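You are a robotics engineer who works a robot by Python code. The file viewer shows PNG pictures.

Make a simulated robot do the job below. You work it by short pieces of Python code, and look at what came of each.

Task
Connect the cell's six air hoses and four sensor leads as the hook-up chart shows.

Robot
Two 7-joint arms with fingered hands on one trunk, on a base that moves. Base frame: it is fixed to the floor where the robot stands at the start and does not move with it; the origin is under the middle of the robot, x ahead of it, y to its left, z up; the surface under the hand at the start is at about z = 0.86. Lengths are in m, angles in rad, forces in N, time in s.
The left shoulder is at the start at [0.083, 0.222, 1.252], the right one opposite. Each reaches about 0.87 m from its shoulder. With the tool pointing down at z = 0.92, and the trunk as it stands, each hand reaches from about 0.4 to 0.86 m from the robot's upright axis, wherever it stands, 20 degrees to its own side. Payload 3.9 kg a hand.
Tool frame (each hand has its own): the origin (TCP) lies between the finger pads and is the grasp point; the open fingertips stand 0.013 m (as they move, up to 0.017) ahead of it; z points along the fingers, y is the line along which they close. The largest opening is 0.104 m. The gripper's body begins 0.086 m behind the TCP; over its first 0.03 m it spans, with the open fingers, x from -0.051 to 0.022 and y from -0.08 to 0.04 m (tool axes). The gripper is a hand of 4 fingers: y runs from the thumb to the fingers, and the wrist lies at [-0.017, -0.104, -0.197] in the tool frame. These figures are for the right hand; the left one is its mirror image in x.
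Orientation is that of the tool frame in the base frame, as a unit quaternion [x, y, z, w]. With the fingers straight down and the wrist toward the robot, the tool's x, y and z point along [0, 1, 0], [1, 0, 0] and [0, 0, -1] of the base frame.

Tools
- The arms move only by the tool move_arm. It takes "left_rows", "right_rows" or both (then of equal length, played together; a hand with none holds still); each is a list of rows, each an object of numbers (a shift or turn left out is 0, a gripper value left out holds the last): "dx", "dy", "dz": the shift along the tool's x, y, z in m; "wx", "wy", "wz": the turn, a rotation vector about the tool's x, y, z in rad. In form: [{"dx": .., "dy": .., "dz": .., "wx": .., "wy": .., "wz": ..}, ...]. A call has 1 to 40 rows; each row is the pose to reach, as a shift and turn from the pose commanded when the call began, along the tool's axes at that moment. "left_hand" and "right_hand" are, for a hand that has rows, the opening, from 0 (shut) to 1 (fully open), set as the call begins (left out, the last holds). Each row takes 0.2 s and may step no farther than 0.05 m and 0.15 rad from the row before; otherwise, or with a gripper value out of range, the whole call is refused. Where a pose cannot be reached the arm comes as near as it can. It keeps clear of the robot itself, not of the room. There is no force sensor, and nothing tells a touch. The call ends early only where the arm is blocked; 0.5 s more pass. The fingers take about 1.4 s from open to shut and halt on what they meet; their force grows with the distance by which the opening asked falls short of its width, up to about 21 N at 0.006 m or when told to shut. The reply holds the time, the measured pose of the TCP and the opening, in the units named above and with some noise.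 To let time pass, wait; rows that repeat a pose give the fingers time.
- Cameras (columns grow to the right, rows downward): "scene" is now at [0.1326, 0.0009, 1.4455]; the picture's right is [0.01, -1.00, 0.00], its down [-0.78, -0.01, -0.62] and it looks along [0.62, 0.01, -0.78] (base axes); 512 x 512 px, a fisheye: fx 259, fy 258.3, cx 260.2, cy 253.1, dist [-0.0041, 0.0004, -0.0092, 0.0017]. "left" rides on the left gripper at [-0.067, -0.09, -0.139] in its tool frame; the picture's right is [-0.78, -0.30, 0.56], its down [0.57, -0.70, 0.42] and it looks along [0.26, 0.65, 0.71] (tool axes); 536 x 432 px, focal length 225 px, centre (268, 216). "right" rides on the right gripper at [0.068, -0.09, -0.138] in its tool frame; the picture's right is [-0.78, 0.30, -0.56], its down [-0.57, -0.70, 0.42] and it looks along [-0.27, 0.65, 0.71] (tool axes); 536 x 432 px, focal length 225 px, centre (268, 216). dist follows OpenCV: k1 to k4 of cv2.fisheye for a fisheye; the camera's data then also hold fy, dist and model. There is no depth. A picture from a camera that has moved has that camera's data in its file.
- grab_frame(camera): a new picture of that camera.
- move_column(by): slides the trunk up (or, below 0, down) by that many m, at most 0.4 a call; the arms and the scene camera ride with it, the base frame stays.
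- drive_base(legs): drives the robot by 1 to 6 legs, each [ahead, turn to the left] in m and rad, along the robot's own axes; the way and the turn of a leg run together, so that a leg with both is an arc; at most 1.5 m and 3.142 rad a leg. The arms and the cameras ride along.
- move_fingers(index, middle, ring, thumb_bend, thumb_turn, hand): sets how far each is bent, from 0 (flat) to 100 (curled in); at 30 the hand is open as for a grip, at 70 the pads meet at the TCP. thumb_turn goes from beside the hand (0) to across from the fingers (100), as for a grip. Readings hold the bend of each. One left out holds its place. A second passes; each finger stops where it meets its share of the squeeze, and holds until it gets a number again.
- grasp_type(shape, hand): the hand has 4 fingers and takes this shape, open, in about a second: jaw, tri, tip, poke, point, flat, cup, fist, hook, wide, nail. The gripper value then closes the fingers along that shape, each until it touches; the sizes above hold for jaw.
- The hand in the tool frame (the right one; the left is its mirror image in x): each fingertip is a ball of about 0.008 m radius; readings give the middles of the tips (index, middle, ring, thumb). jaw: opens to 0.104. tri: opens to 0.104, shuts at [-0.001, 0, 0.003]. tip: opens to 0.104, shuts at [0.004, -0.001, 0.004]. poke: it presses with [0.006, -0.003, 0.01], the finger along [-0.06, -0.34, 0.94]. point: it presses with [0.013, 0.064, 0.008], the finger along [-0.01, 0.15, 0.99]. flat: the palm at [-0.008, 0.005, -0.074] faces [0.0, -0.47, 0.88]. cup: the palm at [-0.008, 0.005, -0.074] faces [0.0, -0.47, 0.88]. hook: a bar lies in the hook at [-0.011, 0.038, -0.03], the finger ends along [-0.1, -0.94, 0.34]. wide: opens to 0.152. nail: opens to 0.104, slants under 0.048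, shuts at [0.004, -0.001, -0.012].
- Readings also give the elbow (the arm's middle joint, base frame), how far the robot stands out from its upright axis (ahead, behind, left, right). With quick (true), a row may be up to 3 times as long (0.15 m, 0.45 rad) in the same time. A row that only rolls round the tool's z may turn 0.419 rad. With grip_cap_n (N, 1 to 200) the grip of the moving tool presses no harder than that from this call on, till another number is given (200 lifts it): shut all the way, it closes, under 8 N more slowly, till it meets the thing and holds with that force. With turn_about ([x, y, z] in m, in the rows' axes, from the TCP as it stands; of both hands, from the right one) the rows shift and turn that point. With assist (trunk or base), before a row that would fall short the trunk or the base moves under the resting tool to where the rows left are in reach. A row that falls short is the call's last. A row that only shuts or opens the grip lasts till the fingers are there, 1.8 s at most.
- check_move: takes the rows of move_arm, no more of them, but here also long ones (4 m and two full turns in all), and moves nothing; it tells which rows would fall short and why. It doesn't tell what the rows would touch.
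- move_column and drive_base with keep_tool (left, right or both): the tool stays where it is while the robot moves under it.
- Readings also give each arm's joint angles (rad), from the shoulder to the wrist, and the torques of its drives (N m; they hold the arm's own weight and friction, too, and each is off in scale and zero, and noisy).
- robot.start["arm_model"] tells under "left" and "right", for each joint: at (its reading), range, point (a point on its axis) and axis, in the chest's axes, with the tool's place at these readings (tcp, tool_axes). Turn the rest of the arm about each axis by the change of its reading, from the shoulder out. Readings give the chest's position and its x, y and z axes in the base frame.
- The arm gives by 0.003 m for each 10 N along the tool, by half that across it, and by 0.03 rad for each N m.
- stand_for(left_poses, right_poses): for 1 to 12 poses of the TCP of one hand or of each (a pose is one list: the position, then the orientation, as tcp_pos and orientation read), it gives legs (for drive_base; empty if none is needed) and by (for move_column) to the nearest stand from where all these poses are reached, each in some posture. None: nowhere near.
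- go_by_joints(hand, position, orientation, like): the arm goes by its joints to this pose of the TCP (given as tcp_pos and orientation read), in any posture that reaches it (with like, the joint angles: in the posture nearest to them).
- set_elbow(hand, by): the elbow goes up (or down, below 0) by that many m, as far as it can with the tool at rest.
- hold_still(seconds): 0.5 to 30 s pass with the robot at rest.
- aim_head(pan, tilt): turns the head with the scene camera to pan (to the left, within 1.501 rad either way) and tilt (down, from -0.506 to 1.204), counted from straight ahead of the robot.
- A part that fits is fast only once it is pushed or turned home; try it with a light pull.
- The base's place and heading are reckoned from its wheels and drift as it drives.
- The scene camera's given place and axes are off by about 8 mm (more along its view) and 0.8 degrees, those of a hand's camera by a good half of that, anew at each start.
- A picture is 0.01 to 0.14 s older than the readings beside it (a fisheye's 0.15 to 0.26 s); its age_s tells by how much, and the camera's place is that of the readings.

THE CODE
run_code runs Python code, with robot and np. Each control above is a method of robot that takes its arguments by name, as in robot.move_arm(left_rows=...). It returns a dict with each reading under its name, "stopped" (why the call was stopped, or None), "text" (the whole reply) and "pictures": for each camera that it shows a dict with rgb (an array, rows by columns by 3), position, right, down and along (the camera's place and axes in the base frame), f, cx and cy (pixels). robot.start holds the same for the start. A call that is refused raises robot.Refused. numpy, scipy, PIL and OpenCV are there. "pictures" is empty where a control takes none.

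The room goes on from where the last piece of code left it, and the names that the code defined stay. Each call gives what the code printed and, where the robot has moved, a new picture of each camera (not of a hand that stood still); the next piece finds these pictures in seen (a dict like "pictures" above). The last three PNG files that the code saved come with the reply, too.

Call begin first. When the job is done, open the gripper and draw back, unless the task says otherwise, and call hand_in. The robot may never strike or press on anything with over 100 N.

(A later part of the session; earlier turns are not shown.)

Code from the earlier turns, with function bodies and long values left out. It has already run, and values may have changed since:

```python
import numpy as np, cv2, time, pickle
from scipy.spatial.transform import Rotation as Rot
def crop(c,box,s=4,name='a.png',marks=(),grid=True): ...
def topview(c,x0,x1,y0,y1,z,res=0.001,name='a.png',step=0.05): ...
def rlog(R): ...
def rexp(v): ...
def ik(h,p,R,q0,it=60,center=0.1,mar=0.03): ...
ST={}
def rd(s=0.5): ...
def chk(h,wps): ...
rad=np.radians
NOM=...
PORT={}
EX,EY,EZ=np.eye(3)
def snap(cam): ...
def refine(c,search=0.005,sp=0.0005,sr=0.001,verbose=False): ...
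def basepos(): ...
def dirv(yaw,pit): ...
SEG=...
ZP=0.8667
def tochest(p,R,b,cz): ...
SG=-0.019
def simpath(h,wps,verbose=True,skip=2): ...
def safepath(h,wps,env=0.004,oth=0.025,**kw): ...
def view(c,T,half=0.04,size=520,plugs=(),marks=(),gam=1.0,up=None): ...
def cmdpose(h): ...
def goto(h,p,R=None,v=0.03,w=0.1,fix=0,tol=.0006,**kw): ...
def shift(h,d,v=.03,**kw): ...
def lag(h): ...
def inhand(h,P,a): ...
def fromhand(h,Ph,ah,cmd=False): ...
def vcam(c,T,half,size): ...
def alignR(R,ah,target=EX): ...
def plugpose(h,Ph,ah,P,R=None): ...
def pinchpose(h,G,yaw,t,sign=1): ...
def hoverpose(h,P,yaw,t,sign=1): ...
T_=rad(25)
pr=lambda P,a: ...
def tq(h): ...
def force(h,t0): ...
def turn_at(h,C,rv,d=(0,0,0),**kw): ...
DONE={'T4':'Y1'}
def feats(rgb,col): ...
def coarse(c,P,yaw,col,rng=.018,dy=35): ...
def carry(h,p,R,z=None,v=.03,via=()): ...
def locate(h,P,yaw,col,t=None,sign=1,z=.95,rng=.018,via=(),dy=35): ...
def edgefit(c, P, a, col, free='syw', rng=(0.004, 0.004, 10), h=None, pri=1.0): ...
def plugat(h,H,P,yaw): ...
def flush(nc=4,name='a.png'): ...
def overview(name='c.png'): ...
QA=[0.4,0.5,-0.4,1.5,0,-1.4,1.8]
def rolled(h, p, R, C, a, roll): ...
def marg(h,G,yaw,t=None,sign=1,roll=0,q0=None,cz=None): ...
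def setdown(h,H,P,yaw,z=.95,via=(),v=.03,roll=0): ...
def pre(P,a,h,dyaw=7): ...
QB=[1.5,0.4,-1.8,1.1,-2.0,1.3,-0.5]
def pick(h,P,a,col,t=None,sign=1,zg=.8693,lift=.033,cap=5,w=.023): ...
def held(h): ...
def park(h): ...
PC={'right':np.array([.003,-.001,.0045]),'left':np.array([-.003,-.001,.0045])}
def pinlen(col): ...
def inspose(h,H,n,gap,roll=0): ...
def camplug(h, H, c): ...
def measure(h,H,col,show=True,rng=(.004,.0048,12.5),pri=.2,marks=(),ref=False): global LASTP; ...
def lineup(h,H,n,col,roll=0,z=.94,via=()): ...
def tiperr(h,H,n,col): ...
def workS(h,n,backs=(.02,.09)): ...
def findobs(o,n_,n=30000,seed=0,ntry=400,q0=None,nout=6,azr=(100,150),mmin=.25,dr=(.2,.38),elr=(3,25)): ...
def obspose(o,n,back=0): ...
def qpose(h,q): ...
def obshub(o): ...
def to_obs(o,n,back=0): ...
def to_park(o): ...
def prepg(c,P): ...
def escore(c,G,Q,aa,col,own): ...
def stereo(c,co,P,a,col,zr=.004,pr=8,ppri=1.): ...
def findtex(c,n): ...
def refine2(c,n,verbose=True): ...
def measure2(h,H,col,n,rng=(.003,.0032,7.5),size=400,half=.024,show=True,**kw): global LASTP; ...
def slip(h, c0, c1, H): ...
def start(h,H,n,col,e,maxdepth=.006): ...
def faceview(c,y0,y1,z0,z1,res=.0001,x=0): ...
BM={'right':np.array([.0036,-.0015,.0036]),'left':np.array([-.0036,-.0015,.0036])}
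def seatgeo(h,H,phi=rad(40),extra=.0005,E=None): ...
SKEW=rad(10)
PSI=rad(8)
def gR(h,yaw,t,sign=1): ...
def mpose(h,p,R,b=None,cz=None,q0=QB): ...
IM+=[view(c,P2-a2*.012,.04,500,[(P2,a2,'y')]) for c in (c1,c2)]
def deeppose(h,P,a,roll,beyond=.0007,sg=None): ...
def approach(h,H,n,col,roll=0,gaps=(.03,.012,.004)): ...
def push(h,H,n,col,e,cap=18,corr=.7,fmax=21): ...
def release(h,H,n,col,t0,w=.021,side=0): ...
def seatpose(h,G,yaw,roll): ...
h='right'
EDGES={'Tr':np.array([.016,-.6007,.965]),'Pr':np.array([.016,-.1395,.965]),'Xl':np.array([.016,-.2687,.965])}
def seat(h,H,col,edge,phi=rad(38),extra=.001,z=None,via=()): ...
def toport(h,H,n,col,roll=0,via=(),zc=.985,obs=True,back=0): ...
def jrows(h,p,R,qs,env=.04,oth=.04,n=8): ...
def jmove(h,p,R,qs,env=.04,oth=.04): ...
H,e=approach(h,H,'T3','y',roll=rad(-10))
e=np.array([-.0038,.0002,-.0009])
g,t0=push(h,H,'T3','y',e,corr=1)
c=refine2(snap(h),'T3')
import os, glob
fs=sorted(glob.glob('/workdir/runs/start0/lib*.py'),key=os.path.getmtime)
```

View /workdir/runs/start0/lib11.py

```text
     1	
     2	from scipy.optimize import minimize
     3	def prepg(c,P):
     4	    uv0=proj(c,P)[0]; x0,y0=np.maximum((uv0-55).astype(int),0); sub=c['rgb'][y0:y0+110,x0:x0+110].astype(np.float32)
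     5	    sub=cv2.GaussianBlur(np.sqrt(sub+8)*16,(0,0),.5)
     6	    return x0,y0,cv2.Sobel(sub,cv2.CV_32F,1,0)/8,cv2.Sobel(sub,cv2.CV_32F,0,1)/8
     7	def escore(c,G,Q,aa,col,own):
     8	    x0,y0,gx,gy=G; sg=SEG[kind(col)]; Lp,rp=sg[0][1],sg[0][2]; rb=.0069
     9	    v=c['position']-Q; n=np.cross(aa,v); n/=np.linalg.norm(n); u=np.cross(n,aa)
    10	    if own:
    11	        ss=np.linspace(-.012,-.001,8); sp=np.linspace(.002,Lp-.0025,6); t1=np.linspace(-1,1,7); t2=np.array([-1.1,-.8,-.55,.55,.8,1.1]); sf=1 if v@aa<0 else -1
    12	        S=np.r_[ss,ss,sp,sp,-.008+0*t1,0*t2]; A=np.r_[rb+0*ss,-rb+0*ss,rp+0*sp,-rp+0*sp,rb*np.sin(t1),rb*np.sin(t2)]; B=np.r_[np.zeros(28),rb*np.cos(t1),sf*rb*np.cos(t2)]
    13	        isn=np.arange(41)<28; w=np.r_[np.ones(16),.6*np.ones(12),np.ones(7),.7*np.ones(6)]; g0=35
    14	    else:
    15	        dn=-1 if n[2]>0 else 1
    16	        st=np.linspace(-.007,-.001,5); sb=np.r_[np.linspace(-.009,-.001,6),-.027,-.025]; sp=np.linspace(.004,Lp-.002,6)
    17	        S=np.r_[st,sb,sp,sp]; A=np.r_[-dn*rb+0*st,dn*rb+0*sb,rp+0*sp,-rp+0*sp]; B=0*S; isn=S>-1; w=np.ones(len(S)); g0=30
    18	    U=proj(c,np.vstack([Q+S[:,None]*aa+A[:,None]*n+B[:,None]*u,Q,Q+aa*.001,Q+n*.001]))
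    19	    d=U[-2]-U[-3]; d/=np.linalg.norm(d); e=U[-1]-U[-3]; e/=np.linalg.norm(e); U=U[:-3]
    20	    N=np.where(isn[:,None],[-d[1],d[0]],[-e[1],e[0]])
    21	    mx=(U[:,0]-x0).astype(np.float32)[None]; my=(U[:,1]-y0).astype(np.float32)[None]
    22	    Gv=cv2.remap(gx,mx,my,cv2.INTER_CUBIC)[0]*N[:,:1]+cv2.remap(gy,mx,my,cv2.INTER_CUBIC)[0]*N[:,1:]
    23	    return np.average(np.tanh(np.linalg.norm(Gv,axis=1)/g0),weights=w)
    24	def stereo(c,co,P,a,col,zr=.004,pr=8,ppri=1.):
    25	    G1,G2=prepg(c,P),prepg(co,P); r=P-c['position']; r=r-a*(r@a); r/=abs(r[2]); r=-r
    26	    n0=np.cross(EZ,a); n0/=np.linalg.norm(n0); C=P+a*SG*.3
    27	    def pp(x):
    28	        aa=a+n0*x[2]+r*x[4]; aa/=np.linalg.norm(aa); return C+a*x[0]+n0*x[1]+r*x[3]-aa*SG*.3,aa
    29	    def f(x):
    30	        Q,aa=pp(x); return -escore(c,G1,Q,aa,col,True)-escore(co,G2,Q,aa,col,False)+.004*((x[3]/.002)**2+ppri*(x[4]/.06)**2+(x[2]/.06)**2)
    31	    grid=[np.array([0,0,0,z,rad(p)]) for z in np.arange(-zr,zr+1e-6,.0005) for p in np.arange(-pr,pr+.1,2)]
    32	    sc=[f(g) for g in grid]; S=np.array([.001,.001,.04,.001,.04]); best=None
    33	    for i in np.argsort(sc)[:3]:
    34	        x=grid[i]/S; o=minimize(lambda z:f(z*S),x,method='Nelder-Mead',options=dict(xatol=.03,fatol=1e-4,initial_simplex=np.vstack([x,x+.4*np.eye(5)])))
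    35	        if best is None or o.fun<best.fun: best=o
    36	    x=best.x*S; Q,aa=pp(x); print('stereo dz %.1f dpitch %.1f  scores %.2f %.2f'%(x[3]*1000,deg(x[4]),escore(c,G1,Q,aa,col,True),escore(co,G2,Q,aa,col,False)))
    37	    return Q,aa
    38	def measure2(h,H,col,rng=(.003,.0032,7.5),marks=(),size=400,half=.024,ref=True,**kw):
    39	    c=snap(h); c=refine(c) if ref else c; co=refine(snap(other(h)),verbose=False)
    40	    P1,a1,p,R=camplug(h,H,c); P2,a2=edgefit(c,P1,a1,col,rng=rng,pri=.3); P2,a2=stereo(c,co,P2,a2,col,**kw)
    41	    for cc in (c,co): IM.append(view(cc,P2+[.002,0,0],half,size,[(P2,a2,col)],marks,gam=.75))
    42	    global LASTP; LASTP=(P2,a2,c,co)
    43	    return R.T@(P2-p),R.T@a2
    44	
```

```python
import types,inspect
fn={k:v for k,v in globals().items() if isinstance(v,types.FunctionType)}
by={}
for k,v in fn.items(): by.setdefault(v.__code__.co_filename,[]).append(k+str(inspect.signature(v)))
for k,v in by.items():
    print(k,len(v))
    for s in v: print('   ',s[:170])
print(os.getcwd(),os.listdir('.'))
```

```text
<string> 73
    camR(c)
    proj(c, P)
    ray(c, uv)
    onz(c, uv, z)
    tri(obs)
    crop(c, box, s=4, name='a.png', marks=(), grid=True)
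    plane_view(c, o, ex, ey, w, h, res)
    topview(c, x0, x1, y0, y1, z, res=0.001, name='a.png', step=0.05)
    rodr(a, t)
    fk(h, q, full=False)
    rlog(R)
    rexp(v)
    ik(h, p, R, q0, it=60, center=0.1, mar=0.03)
    ikall(h, p, R, n=8, seed=0)
    graspR(h, yaw, t, sign=1)
    upd(r)
    pose(h)
    quat(R)
    rd(s=0.5)
    mkrows(p0, R0, wps, v=0.03, w=0.1, ease=True)
    relrows(p0, R0, abs_)
    path(h, wps, v=0.03, w=0.1, strict=True, **kw)
    perr(h, p, R)
    goto(h, p, R=None, v=0.03, w=0.1, fix=0, tol=0.0006, **kw)
    chk(h, wps)
    snap(cam)
    jmar(h)
    mosaic(ims, nc, name='a.png')
    blk(n)
    tmpl(b, blur)
    peak(M)
    findport(c, n, P, Lv, search=0.012)
    o2t(p, R=None)
    t2o(p, R=None)
    opose(h)
    calib(c)
    seeports(c, search=0.005, thr=0.88)
    refine(c, search=0.005, sp=0.0005, sr=0.001, verbose=False)
    basepos()
    kind(col)
    dirv(yaw, pit)
    angs(a)
    outline(c, P, a, seg)
    showplug(c, P, a, col, half=None, size=520, marks=(), draw=True, ctr=None, gam=1.0)
    bodyprob(rgb, col)
    raymask(c, P, a, segs, uv, soft=0.7)
    feats(rgb, col)
    plugres(c, P, a, col, uv, F, segs)
    window(c, P, a, col, pad, s0=-0.04, mask=None)
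    fitplug(cams, P, a, col, prior=None, flat=False, pads=(0.006, 0.004, 0.003), s0=-0.04, usemask=True)
    numjac(f, y, h)
    jgo(h, p, R, like=None)
    spheres(h, p, R, elbow=None)
    envclear(S)
    sclear(A, B)
    losclear(a, b, S)
    elbowpos(h, q)
    curS(h)
    toolcam(h, p, R)
    other(h)
    cmdpose(h)
    shift(h, d, v=0.03, **kw)
    lag(h)
    coarse(c, P, yaw, col, rng=0.018, dy=35)
    carry(h, p, R, z=None, v=0.03, via=())
    locate(h, P, yaw, col, t=None, sign=1, z=0.95, rng=0.018, via=(), dy=35)
    edgefit(c, P, a, col, free='syw', rng=(0.004, 0.004, 10), h=None, pri=1.0)
    plugat(h, H, P, yaw)
    flush(nc=4, name='a.png')
    overview(name='c.png')
    prepg(c, P)
    escore(c, G, Q, aa, col, own)
    stereo(c, co, P, a, col, zr=0.004, pr=8, ppri=1.0)
code2 3
    fc(x, y)
    fr(x, y)
    fl(x, y)
code6 1
    W(n, l, z)
code11 1
    rp(c, x, y)
    least_squares(fun, x0, jac='2-point', bounds=(-inf, inf), method='trf', ftol=1e-08, xtol=1e-08, gtol=1e-08, x_scale=None, loss='linear', f_scale=1.0, diff_step=None, tr_s
code12 4
    corr(c, m, mode='cam')
    detect_all(mode, search, thr)
    ports_from(x)
    fit(obs, mode, usef=False)
code13 3
    basepose(c, wt=0.7)
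    setpose(c, p, R)
    pf(x)
code17 1
    res(y)
code16 1
    tvp(x, y)
code27 1
    handmask(c, col)
code42 2
    pinchpose(h, G, yaw, t, sign=1)
    hoverpose(h, P, yaw, t, sign=1)
code19 2
    tochest(p, R, b, cz)
    reach(h, p, R, b=None, cz=None, n=3)
code21 1
    b2t(p, R)
code22 1
    home(h, z=1.1)
code25 2
    recal(c)
    relocal(cams, search=0.014, thr=0.85)
code26 2
    fingers(h, b, tb=None, tt=94)
    tips(h)
code66 2
    findobs(o, n_, n=30000, seed=0, ntry=400, q0=None, nout=6, azr=(100, 150), mmin=0.25, dr=(0.2, 0.38), elr=(3, 25))
    workS(h, n, backs=(0.02, 0.09))
code30 2
    simpath(h, wps, verbose=True, skip=2)
    safepath(h, wps, env=0.004, oth=0.025, **kw)
code31 3
    look(c, T, half=0.04, size=520, up=(0, 0, 1))
    view(c, T, half=0.04, size=520, plugs=(), marks=(), gam=1.0, up=None)
    tipsW(h)
code33 1
    grip(h, w, cap=None)
code38 1
    handplane(c, h, x=0.007)
code40 2
    inhand(h, P, a)
    fromhand(h, Ph, ah, cmd=False)
code41 3
    vcam(c, T, half, size)
    alignR(R, ah, target=array([1., 0., 0.]))
    plugpose(h, Ph, ah, P, R=None)
code76 1
    gR(h, yaw, t, sign=1)
code60 1
    pick(h, P, a, col, t=None, sign=1, zg=0.8693, lift=0.033, cap=5, w=0.023)
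code47 1
    pr(P, a)
code49 3
    tq(h)
    force(h, t0)
    turn_at(h, C, rv, d=(0, 0, 0), **kw)
code61 1
    held(h)
code55 1
    setdown(h, H, P, yaw, z=0.95, via=(), v=0.03, roll=0)
code54 2
    marg(h, G, yaw, t=None, sign=1, roll=0, q0=None, cz=None)
    rolled(h, p, R, C, a, roll)
code57 1
    pre(P, a, h, dyaw=7)
code64 5
    measure(h, H, col, show=True, rng=(0.004, 0.0048, 12.5), pri=0.2, marks=(), ref=False)
    pinlen(col)
    inspose(h, H, n, gap, roll=0)
    camplug(h, H, c)
    lineup(h, H, n, col, roll=0, z=0.94, via=())
code62 1
    park(h)
code65 1
    tiperr(h, H, n, col)
code73 2
    start(h, H, n, col, e, maxdepth=0.006)
    slip(h, c0, c1, H)
code67 1
    obspose(o, n, back=0)
code68 4
    qpose(h, q)
    obshub(o)
    to_obs(o, n, back=0)
    to_park(o)
code97 1
    jmove(h, p, R, qs, env=0.04, oth=0.04)
    minimize(fun, x0, args=(), method=None, jac=None, hess=None, hessp=None, bounds=None, constraints=(), tol=None, callback=None, options=None)
code72 3
    measure2(h, H, col, n, rng=(0.003, 0.0032, 7.5), size=400, half=0.024, show=True, **kw)
    findtex(c, n)
    refine2(c, n, verbose=True)
code74 1
    faceview(c, y0, y1, z0, z1, res=0.0001, x=0)
code75 1
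    seatgeo(h, H, phi=np.float64(0.6981317007977318), extra=0.0005, E=None)
code79 1
    mpose(h, p, R, b=None, cz=None, q0=[1.5, 0.4, -1.8, 1.1, -2.0, 1.3, -0.5])
code93 1
    seat(h, H, col, edge, phi=np.float64(0.6632251157578453), extra=0.001, z=None, via=())
code85 1
    deeppose(h, P, a, roll, beyond=0.0007, sg=None)
code86 1
    approach(h, H, n, col, roll=0, gaps=(0.03, 0.012, 0.004))
code87 1
    push(h, H, n, col, e, cap=18, corr=0.7, fmax=21)
code88 1
    release(h, H, n, col, t0, w=0.021, side=0)
code89 1
    seatpose(h, G, yaw, roll)
code94 1
    toport(h, H, n, col, roll=0, via=(), zc=0.985, obs=True, back=0)
code96 1
    jrows(h, p, R, qs, env=0.04, oth=0.04, n=8)
/workdir/runs/start0 ['now.json', '.link', 'lib9.py', 'lib3.py', 'cal.pkl', '.new', 'a.png', 'lib4.py', '.mark', 'lib8.py', 'c.png', 'lib11.py', '.shown', 'lib10.py', 'lib6.py', 'lib.py', 'lib2.py', 'printed.txt', 'lib5.py', 'lib7.py', 'pics', 'b.png']
at 601 s; pictures: none, as the robot has not moved
```

```python
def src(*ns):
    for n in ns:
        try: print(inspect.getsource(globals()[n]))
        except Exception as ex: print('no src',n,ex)
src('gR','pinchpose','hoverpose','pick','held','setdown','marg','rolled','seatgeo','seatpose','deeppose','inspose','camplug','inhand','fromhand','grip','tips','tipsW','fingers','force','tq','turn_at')
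print(EDGES,T_,SG,SKEW,PSI,SEG,QB,QA)
```

```text
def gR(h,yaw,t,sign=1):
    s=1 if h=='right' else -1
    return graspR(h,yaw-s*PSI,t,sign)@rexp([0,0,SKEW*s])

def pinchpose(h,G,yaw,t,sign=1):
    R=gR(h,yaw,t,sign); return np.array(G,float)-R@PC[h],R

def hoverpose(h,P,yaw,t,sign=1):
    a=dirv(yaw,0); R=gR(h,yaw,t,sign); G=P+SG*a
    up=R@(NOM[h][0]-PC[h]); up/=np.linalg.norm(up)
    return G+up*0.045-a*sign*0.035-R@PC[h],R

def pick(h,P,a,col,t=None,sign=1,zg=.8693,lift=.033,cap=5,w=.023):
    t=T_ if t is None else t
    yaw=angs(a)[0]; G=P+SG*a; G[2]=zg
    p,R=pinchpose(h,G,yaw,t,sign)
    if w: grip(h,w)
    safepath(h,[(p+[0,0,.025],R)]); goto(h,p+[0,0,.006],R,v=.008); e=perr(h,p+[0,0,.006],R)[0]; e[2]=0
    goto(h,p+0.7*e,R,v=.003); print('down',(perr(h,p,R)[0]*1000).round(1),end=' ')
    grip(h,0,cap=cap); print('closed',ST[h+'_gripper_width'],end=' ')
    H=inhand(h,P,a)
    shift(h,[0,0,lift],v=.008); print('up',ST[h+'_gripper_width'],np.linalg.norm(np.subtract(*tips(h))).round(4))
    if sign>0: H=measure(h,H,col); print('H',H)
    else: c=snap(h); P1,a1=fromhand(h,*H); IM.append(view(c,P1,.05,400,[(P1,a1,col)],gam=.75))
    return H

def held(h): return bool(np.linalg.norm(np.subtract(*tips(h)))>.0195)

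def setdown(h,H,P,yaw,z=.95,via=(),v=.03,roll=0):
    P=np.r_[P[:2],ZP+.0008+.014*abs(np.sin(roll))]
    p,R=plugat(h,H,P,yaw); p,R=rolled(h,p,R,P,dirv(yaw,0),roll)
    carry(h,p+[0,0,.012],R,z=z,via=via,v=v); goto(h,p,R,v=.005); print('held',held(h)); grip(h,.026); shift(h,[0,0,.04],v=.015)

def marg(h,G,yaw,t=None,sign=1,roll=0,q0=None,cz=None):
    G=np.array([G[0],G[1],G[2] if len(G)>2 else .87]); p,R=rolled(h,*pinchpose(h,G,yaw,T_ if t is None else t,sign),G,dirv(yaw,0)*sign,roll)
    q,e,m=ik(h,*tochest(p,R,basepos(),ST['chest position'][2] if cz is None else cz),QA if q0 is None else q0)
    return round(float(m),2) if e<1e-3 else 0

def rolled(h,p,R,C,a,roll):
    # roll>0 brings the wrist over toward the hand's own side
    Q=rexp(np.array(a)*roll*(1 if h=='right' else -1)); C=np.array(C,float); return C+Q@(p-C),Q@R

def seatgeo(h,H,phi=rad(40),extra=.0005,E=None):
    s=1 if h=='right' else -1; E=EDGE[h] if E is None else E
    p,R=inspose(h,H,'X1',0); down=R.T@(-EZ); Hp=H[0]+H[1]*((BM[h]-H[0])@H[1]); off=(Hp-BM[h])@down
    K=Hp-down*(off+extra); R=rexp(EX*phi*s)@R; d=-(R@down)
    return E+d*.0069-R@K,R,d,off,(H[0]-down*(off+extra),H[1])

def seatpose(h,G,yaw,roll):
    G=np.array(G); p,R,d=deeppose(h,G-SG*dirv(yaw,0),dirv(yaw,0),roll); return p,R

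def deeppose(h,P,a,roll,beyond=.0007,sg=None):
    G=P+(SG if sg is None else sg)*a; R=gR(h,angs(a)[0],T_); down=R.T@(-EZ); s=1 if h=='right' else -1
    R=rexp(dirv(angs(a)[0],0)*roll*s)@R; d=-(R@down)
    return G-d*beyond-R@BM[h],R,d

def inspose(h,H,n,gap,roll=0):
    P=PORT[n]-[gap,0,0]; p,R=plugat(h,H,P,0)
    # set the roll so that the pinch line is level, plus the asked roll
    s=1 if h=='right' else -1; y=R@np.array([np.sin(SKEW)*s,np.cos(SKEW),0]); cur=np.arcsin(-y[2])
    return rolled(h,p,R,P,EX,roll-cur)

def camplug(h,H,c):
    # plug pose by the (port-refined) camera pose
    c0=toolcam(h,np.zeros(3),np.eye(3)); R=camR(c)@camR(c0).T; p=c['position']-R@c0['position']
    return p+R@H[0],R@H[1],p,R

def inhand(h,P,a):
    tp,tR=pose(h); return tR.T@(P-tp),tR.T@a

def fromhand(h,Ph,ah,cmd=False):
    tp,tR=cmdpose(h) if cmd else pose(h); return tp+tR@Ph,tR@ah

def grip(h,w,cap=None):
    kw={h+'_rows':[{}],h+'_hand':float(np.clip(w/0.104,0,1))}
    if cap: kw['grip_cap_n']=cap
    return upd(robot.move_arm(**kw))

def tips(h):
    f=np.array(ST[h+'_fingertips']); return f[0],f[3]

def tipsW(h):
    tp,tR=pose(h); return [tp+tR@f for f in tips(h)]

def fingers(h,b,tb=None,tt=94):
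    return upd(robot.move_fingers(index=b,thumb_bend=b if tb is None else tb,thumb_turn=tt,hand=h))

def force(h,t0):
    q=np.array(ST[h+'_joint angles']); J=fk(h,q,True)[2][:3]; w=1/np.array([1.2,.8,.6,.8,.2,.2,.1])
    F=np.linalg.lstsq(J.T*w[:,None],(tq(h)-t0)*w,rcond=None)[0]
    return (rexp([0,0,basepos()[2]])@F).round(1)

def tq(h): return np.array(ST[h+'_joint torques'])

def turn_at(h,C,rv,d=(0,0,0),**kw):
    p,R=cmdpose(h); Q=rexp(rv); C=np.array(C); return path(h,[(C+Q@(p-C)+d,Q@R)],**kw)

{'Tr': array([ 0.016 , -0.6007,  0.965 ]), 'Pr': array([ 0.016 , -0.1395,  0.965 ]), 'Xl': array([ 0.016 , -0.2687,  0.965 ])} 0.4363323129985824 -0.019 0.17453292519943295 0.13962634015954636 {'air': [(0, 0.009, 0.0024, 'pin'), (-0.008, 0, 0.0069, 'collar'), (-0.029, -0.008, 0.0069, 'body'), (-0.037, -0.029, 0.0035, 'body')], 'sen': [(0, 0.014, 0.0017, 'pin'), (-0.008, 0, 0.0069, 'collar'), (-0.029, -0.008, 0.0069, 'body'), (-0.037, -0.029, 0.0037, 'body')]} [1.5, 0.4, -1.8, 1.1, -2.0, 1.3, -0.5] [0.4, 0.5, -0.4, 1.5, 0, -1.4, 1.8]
at 601 s; pictures: none, as the robot has not moved
```

```python
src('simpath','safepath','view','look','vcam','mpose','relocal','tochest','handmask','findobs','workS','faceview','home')
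c=overview(); crop(c,(0,0,512,512),3,'a.png')
print({k:ST[k] for k in ST if k!='text'})
```

```text
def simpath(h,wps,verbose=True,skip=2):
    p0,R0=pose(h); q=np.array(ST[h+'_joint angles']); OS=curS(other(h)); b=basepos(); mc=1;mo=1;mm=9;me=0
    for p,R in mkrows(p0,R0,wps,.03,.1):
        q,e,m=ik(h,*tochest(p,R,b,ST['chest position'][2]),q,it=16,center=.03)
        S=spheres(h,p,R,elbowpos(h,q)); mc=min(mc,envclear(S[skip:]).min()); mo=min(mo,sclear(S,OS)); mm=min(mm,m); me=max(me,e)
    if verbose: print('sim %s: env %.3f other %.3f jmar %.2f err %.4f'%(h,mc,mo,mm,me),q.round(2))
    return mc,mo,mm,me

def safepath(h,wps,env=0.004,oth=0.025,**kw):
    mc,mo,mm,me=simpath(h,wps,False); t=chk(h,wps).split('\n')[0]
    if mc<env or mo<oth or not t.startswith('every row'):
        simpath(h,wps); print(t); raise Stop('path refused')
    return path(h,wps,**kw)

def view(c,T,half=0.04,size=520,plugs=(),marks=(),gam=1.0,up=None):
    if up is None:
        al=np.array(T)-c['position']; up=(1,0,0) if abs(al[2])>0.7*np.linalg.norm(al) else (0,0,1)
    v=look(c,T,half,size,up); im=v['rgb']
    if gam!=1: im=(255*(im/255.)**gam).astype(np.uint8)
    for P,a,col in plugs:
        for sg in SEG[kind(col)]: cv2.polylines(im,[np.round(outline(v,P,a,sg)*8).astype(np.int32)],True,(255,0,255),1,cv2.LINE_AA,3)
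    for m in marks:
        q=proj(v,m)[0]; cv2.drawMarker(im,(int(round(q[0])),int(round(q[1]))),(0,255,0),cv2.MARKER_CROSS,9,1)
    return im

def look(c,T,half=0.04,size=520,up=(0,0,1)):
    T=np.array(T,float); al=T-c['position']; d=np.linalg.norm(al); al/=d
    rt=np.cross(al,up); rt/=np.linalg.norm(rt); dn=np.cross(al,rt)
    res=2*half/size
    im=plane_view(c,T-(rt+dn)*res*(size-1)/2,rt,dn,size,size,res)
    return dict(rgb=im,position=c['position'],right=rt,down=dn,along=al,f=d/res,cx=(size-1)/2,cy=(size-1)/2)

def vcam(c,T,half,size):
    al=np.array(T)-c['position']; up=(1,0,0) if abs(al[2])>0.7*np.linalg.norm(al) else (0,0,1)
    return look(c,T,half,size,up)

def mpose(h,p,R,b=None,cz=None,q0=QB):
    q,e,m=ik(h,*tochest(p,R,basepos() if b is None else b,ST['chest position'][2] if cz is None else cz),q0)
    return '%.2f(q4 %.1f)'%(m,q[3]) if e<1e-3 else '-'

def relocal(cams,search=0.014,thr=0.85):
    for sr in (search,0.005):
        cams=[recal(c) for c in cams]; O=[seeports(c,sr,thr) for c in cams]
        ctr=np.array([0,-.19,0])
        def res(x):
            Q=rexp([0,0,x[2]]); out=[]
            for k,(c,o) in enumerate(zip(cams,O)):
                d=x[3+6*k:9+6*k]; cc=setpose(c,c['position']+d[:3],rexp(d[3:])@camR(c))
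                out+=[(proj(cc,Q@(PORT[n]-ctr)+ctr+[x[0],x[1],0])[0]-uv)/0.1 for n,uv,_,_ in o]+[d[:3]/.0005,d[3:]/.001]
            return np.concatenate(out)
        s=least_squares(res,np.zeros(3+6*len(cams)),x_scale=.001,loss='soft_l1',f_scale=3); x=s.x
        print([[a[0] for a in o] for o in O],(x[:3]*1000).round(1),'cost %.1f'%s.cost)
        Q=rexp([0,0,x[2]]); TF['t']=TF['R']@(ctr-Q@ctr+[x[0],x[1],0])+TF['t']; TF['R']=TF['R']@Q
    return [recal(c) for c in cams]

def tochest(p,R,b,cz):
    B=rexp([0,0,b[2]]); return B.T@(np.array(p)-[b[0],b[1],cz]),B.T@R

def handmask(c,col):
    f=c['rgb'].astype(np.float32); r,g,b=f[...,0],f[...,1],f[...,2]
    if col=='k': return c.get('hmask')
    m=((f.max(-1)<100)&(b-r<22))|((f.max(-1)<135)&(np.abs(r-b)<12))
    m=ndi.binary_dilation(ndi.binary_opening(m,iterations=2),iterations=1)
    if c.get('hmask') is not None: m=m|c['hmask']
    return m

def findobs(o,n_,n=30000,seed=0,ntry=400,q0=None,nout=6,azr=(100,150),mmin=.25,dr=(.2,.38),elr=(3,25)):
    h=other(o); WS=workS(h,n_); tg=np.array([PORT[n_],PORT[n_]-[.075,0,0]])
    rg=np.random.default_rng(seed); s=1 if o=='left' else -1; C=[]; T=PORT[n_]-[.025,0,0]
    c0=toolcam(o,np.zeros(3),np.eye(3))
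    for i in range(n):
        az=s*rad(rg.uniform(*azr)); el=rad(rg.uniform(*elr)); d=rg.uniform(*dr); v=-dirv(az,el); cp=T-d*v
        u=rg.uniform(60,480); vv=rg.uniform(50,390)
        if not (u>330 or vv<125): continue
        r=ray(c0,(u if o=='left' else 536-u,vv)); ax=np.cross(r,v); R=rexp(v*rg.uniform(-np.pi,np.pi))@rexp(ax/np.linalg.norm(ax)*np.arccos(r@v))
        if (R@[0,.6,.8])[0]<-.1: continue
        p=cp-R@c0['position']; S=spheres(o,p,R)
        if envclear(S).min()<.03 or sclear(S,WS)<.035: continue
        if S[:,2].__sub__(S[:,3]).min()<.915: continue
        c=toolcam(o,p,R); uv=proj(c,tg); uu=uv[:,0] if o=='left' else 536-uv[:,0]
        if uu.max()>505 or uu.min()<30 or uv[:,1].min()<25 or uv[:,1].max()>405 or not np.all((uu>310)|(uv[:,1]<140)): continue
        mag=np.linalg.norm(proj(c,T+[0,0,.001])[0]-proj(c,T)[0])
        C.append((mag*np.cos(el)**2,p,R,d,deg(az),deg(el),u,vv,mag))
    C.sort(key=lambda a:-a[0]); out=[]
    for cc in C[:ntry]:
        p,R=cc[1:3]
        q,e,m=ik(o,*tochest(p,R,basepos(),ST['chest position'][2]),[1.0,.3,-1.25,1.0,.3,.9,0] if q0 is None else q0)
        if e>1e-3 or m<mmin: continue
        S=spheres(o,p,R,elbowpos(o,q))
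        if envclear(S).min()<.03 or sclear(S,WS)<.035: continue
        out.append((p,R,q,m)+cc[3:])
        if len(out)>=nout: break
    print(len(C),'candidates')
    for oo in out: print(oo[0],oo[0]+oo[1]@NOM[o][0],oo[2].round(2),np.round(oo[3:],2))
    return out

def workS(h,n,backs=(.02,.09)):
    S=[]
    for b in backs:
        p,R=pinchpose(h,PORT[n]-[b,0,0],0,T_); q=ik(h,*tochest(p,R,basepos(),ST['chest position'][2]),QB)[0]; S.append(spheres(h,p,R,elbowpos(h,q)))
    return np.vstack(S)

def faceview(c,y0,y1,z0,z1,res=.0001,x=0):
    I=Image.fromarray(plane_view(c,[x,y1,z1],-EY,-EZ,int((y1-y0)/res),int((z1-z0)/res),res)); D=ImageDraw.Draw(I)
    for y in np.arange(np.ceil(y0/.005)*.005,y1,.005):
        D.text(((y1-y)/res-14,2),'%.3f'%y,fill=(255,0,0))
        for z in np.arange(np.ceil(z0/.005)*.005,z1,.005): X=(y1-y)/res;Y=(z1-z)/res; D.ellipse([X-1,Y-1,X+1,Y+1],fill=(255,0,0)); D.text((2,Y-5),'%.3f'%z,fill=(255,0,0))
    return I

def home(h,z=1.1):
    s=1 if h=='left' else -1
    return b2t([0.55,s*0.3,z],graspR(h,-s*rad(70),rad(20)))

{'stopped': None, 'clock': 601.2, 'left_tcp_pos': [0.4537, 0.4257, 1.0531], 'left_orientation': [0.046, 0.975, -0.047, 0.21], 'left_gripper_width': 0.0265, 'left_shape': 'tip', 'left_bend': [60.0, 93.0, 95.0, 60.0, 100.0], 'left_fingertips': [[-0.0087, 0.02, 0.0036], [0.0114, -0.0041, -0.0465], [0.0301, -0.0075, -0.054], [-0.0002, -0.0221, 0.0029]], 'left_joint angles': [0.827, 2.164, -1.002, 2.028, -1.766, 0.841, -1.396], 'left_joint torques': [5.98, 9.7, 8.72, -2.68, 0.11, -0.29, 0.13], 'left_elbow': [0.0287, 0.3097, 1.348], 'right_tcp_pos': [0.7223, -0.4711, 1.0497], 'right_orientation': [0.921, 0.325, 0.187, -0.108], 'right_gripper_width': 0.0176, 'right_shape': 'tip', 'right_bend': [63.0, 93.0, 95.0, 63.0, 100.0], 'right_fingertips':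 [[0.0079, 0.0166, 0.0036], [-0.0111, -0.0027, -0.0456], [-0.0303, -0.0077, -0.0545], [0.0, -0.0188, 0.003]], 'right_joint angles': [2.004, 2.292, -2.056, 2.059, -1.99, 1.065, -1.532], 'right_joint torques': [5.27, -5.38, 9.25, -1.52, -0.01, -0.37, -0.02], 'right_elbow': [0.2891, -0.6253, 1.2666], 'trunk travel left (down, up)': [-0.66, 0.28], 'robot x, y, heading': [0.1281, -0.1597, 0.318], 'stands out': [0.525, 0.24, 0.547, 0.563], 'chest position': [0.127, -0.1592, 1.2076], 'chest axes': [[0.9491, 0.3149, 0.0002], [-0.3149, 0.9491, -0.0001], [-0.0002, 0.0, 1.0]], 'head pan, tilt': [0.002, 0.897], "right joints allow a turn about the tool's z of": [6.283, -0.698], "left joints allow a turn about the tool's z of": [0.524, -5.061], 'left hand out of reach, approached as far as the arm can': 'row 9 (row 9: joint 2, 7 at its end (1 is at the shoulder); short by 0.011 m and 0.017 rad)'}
at 601 s; pictures: c.png, a.png
```

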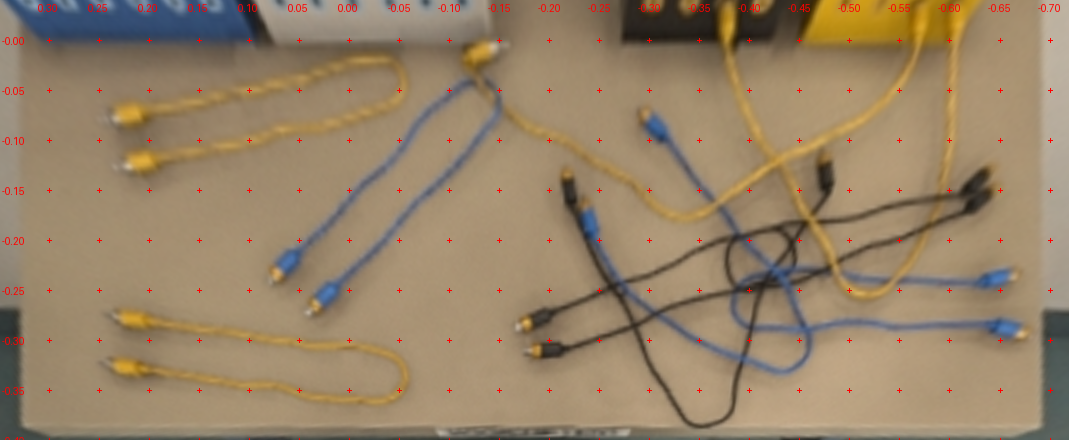

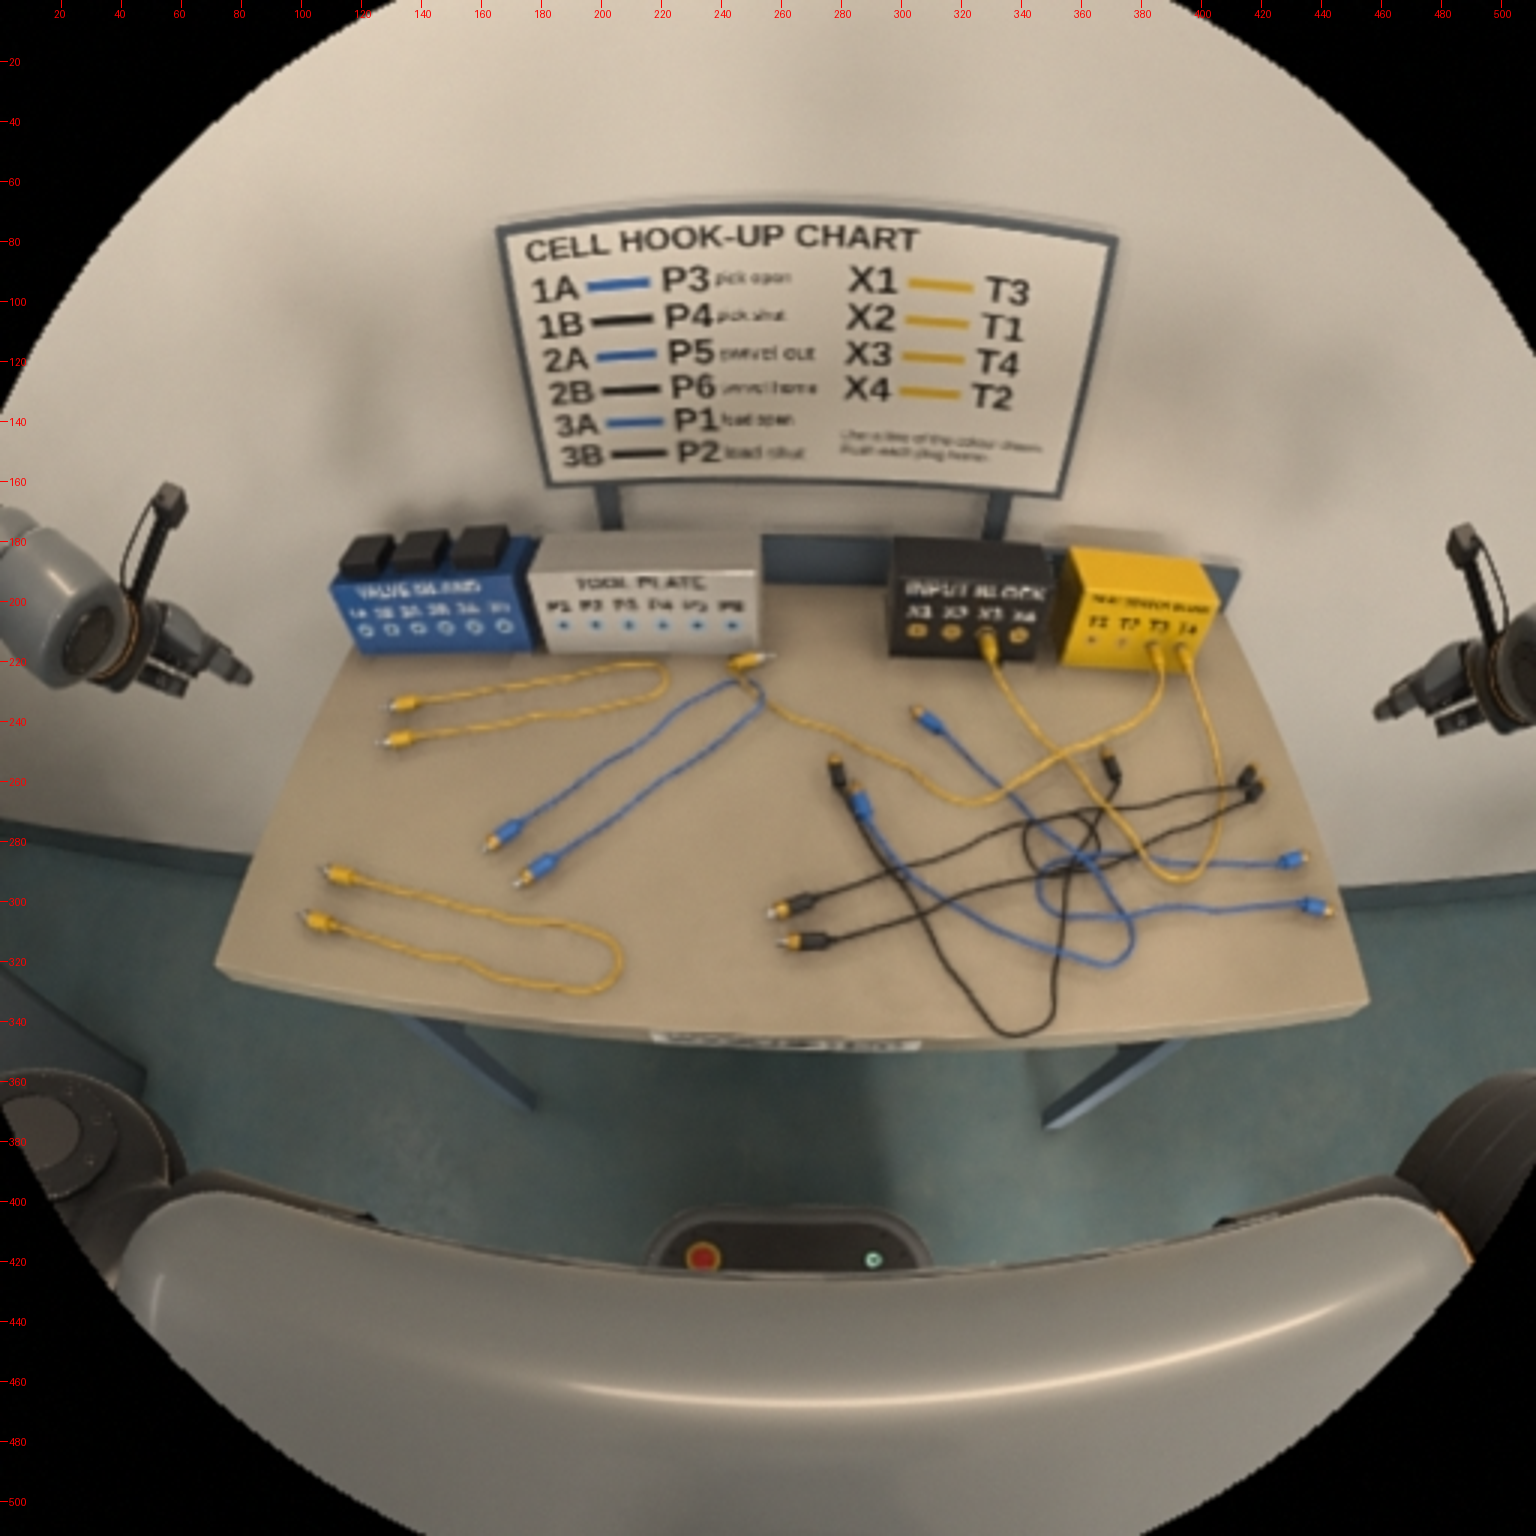

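```python
print(PC,BM,NOM, T_)
p,R=hoverpose('left',np.array([-.07,-.14,ZP]),rad(-60),T_); p=p+[0,0,.05]
carry('left',p,R,z=1.0); rd()
c=refine(snap('left'),verbose=True); c1=c
IM.append(view(c,[-.015,-.135,.867],.06,700)); 
IM.append(np.array(topview(c,-.09,.02,-.20,-.08,.866,.0002,None,.01)))
flush()
```

```text
{'right': array([ 0.003 , -0.001 ,  0.0045]), 'left': array([-0.003 , -0.001 ,  0.0045])} {'right': array([ 0.0036, -0.0015,  0.0036]), 'left': array([-0.0036, -0.0015,  0.0036])} {'right': (array([ 0.0693, -0.09  , -0.1392]), array([[-0.7755, -0.573 , -0.2651],
       [ 0.2965, -0.7012,  0.6484],
       [-0.5574,  0.4243,  0.7136]])), 'left': (array([-0.0666, -0.0884, -0.139 ]), array([[-0.7761,  0.5726,  0.2643],
       [-0.2966, -0.7012,  0.6484],
       [ 0.5566,  0.4248,  0.714 ]]))} 0.4363323129985824
refine left ['P2', 'P3', 'P4', 'P5', 'P6'] [ 0.5  1.1  0.1  0.5 -0.5  0.5] res 0.05
at 605 s; pictures: scene, left, a.png
```

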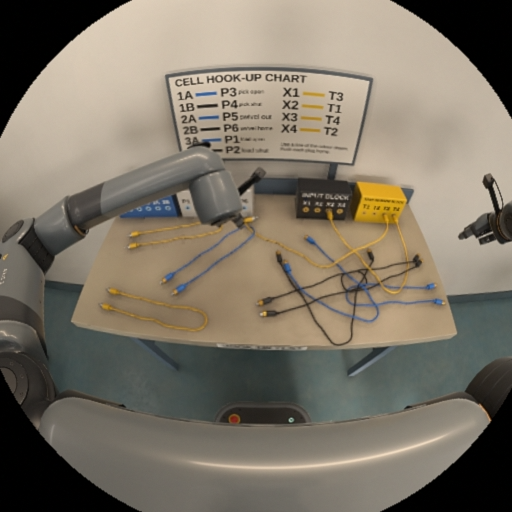

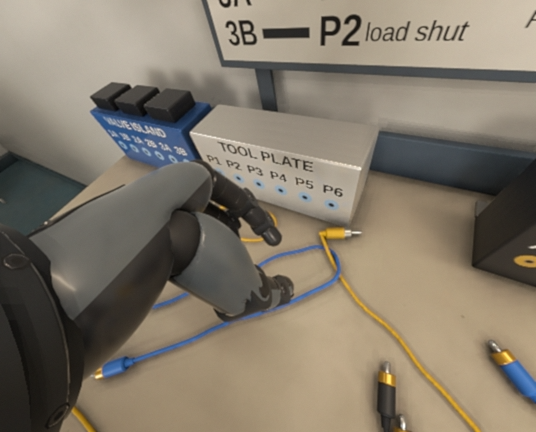

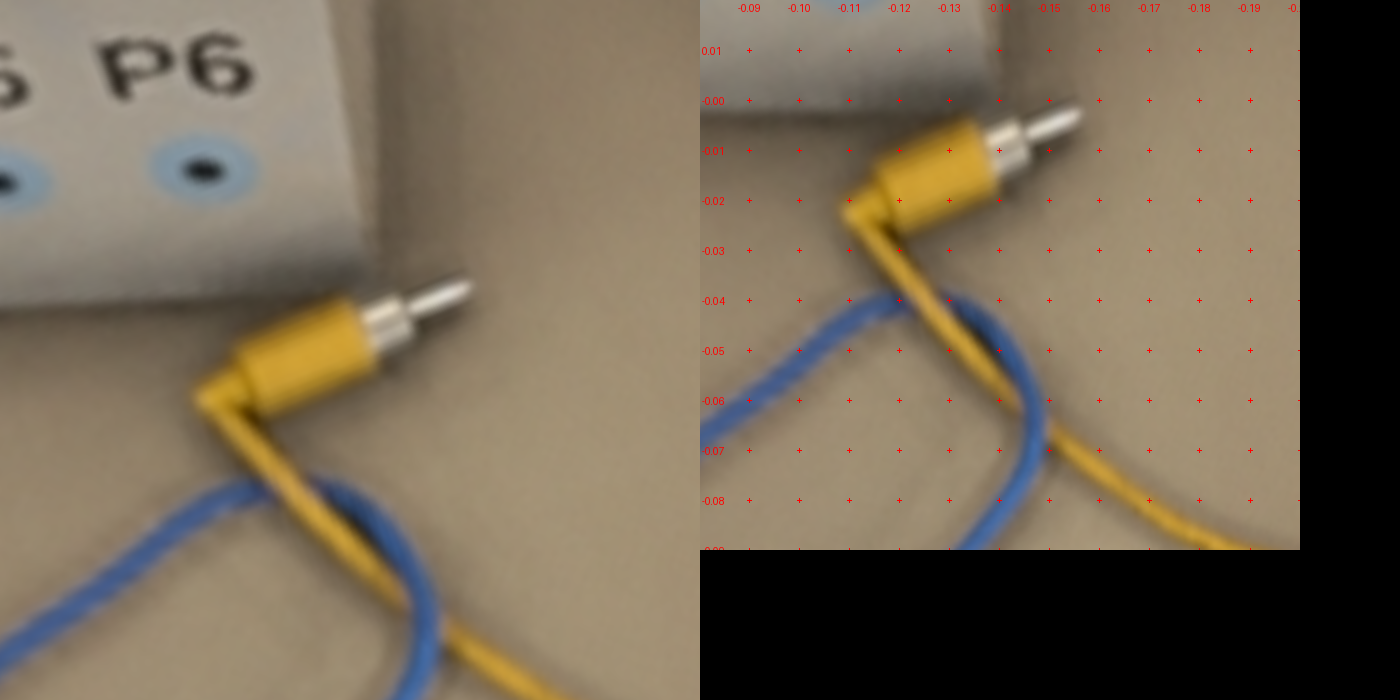

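```python
import linecache
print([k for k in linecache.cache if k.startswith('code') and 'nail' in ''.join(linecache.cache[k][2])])
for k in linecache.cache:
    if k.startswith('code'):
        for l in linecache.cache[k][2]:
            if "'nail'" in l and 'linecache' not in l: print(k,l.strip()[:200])
def sweep(h,G,t=None,sign=1,y0=None,b=None,cz=None,roll=0):
    s=1 if h=='right' else -1; y0=s*40 if y0 is None else y0; out={}
    G=np.array([G[0],G[1],G[2] if len(G)>2 else .87])
    for d in (1,-1):
        q=np.array(QB)
        for y in np.arange(y0,y0+d*250,d*10):
            yy=rad(y) if sign>0 else rad(y+180)
            p,R=rolled(h,*pinchpose(h,G,yy,T_ if t is None else t,sign),G,dirv(rad(y),0),roll)
            q,e,m=ik(h,*tochest(p,R,basepos() if b is None else b,ST['chest position'][2] if cz is None else cz),q,it=60 if y==y0 else 25,center=.05)
            if e>1e-3: break
            out[int(y)]=round(float(m),2)
    return ' '.join('%d:%.2f'%(k,out[k]) for k in sorted(out) if k%20==0)
for G in ([-.255,.028],[-.1,.21],[-.3,.22],[-.28,-.19],[-.1,-.1]):
    for h in ('left','right'):
        print(G,h,sweep(h,G))
```

```text
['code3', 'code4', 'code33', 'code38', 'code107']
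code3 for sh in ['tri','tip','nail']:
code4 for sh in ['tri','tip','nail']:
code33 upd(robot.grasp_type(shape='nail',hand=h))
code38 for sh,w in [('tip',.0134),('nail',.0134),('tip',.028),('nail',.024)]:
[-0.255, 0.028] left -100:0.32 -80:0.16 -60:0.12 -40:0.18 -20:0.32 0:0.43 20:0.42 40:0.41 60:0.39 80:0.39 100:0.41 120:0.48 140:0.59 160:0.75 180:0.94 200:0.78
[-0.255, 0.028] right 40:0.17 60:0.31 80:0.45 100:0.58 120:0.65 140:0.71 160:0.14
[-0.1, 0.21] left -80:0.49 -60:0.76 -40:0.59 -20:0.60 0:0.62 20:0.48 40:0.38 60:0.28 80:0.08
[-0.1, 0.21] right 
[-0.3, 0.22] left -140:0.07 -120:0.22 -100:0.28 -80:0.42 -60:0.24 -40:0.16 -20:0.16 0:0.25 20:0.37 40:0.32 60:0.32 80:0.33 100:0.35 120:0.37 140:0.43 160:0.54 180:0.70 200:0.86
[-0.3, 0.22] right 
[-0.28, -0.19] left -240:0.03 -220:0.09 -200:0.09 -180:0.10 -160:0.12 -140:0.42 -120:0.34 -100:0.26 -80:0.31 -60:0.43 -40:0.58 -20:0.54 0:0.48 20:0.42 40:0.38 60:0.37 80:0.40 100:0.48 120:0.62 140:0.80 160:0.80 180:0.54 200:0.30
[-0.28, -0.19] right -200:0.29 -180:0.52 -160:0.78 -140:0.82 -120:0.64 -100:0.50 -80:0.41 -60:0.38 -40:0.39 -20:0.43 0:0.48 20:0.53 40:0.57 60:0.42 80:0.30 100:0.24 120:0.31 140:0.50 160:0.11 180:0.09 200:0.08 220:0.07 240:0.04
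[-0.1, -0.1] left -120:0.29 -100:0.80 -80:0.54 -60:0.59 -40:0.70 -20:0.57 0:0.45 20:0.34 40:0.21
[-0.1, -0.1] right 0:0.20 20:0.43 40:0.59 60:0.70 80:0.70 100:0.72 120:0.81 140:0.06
at 605 s; pictures: none, as the robot has not moved
```

```python
def hyaw(h,R):
    f=R[:,0]*(1 if h=='right' else -1); y=np.arctan2(f[1],f[0])
    if h=='left' and y<rad(-145): y+=2*np.pi
    if h=='right' and y>rad(145): y-=2*np.pi
    return y
def ywps(h,p0,R0,p1,R1):
    y0,y1=hyaw(h,R0),hyaw(h,R1); n=max(1,int(np.ceil(abs(y1-y0)/.6)))
    A,B=rexp(-EZ*y0)@R0,rexp(-EZ*y1)@R1; rv=rlog(A.T@B)
    return [(np.array(p0)+(np.array(p1)-p0)*k/n,rexp(EZ*(y0+(y1-y0)*k/n))@A@rexp(rv*k/n)) for k in range(1,n+1)]
def chain(h,wps):
    pa,Ra=cmdpose(h); out=[]
    for p,R in wps:
        out+=ywps(h,pa,Ra,p,R); pa,Ra=np.array(p,float),R
    return out
def carry(h,p,R,z=None,v=.03,via=(),w=.12):
    p0,R0=cmdpose(h); wps=[]
    if z is not None:
        if p0[2]<z-.002: wps.append((np.r_[p0[:2],z],R0))
        wps+=list(via)
        wps.append((np.r_[p[:2],max(z,p[2])],R))
        if p[2]<z: wps.append((p,R))
    else: wps=list(via)+[(p,R)]
    return safepath(h,chain(h,wps),v=v,w=w)
p,R=hoverpose('left',np.array([-.266,.037,ZP]),rad(142),T_)
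wps=chain('left',[(np.r_[-.18,-.05,1.0],gR('left',rad(0),T_)),(np.r_[p[:2],.98],R),(p,R)])
simpath('left',wps); print(chk('left',wps))
P,a,ok=locate('left',[-.266,.037],rad(142),'b',z=.98,via=[(np.r_[-.18,-.05,1.0],gR('left',rad(0),T_))]); flush(); print(ST['left_joint angles'])
```

```text
sim left: env 0.056 other 0.329 jmar 0.20 err 0.0000 [ 1.4   1.02 -1.84  1.25 -0.68  1.46  1.55]
left hand would fall short: row 7, 8 (row 7: joint 7 at its end (1 is at the shoulder); short by 0.005 m and 1.728 rad; another posture of the arm reaches the last pose; with assist the robot looks for a place from which the rows are in reach)
left fingertips at the last pose, as now bent (base frame): [[0.51, 0.162, 0.907], [0.55, 0.181, 0.946], [0.57, 0.182, 0.946], [0.521, 0.204, 0.908]]
sim left: env 0.056 other 0.329 jmar 0.22 err 0.0000 [ 1.4   1.02 -1.84  1.25 -0.68  1.46  1.55]
left hand would fall short: row 8, 9 (row 8: joint 7 at its end (1 is at the shoulder); short by 0.005 m and 1.728 rad; another posture of the arm reaches the last pose; with assist the robot looks for a place from which the rows are in reach)
Traceback (most recent call last):
  File "code108", line 27, in <module>
    P,a,ok=locate('left',[-.266,.037],rad(142),'b',z=.98,via=[(np.r_[-.18,-.05,1.0],gR('left',rad(0),T_))]); flush(); print(ST['left_joint angles'])
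           ~~~~~~^^^^^^^^^^^^^^^^^^^^^^^^^^^^^^^^^^^^^^^^^^^^^^^^^^^^^^^^^^^^^^^^^^^^^^^^^^^^^^^^^^^^^^^^^^
  File "code108", line 23, in carry
    return safepath(h,chain(h,wps),v=v,w=w)
  File "code30", line 11, in safepath
    simpath(h,wps); print(t); raise Stop('path refused')
                              ^^^^^^^^^^^^^^^^^^^^^^^^^^
Stop: path refused
at 605 s; pictures: scene
```

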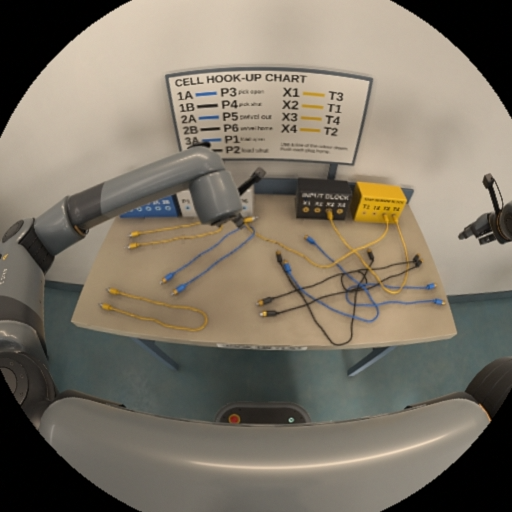

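```python
def relrows(p0,R0,abs_):
    out=[]; pr=np.zeros(3)
    for p,R in abs_:
        d=R0.T@(p-p0); r=Rot.from_matrix(R0.T@R).as_rotvec(); n=np.linalg.norm(r)
        if n>1:
            r2=r*(1-2*np.pi/n)
            if np.linalg.norm(r2-pr)<np.linalg.norm(r-pr): r=r2
        pr=r
        out.append(dict(dx=float(d[0]),dy=float(d[1]),dz=float(d[2]),wx=float(r[0]),wy=float(r[1]),wz=float(r[2])))
    return out
print(chk('left',wps))
P,a,ok=locate('left',[-.266,.037],rad(142),'b',z=.98,via=[(np.r_[-.18,-.05,1.0],gR('left',rad(0),T_))]); flush(); print(ST['left_joint angles'])
```

```text
every row is in reach
left fingertips at the last pose, as now bent (base frame): [[0.51, 0.162, 0.907], [0.55, 0.181, 0.946], [0.57, 0.182, 0.946], [0.521, 0.204, 0.908]]
located [-0.267   0.0392] yaw 134.1 coarse 0.066 fit 0.085 moved 1.5 mm
[1.433, 1.007, -1.89, 1.239, -0.651, 1.447, 1.532]
at 614 s; pictures: scene, left, a.png
```

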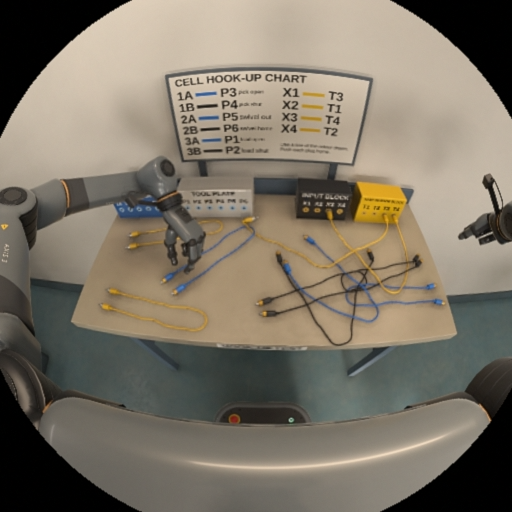

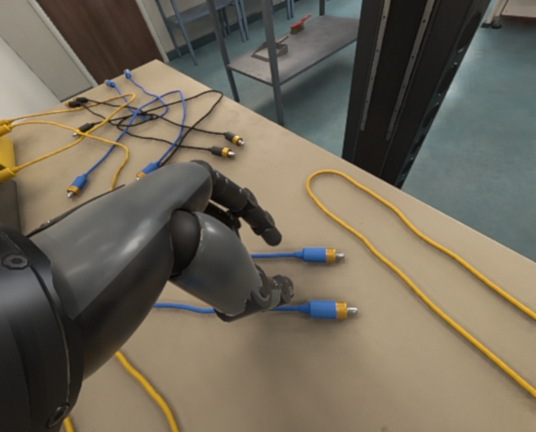

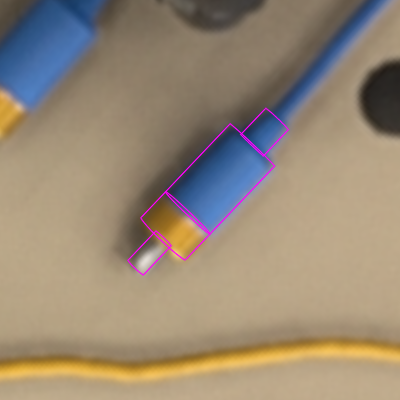

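```python
H=pick('left',P,a,'b',zg=.8692); print(held('left'))
def sv(x0=-.40,x1=.04,y0=-.45,y1=.35,res=.001):
    c=snap('scene'); IM.append(np.array(topview(c,x0,x1,y0,y1,.864,res,None)))
flush(name='b.png')
p0,R0=cmdpose('left')
safepath('left',[(np.r_[-.22,.03,1.0],R0)],v=.02); sv()
safepath('left',chain('left',[(np.r_[-.21,.11,1.02],gR('left',rad(115),T_))]),v=.015); sv(); print(held('left')); flush(2)
```

```text
down [-0.6 -1.  -1.2] closed 0.0048 up 0.0047 0.0258
edge ds 0.9 dy 0.1 dyaw -5.3 score 0.44
H (array([-0.0172, -0.0083,  0.0142]), array([-0.8285, -0.3821,  0.4094]))
True
True
at 624 s; pictures: scene, left, b.png, a.png
```

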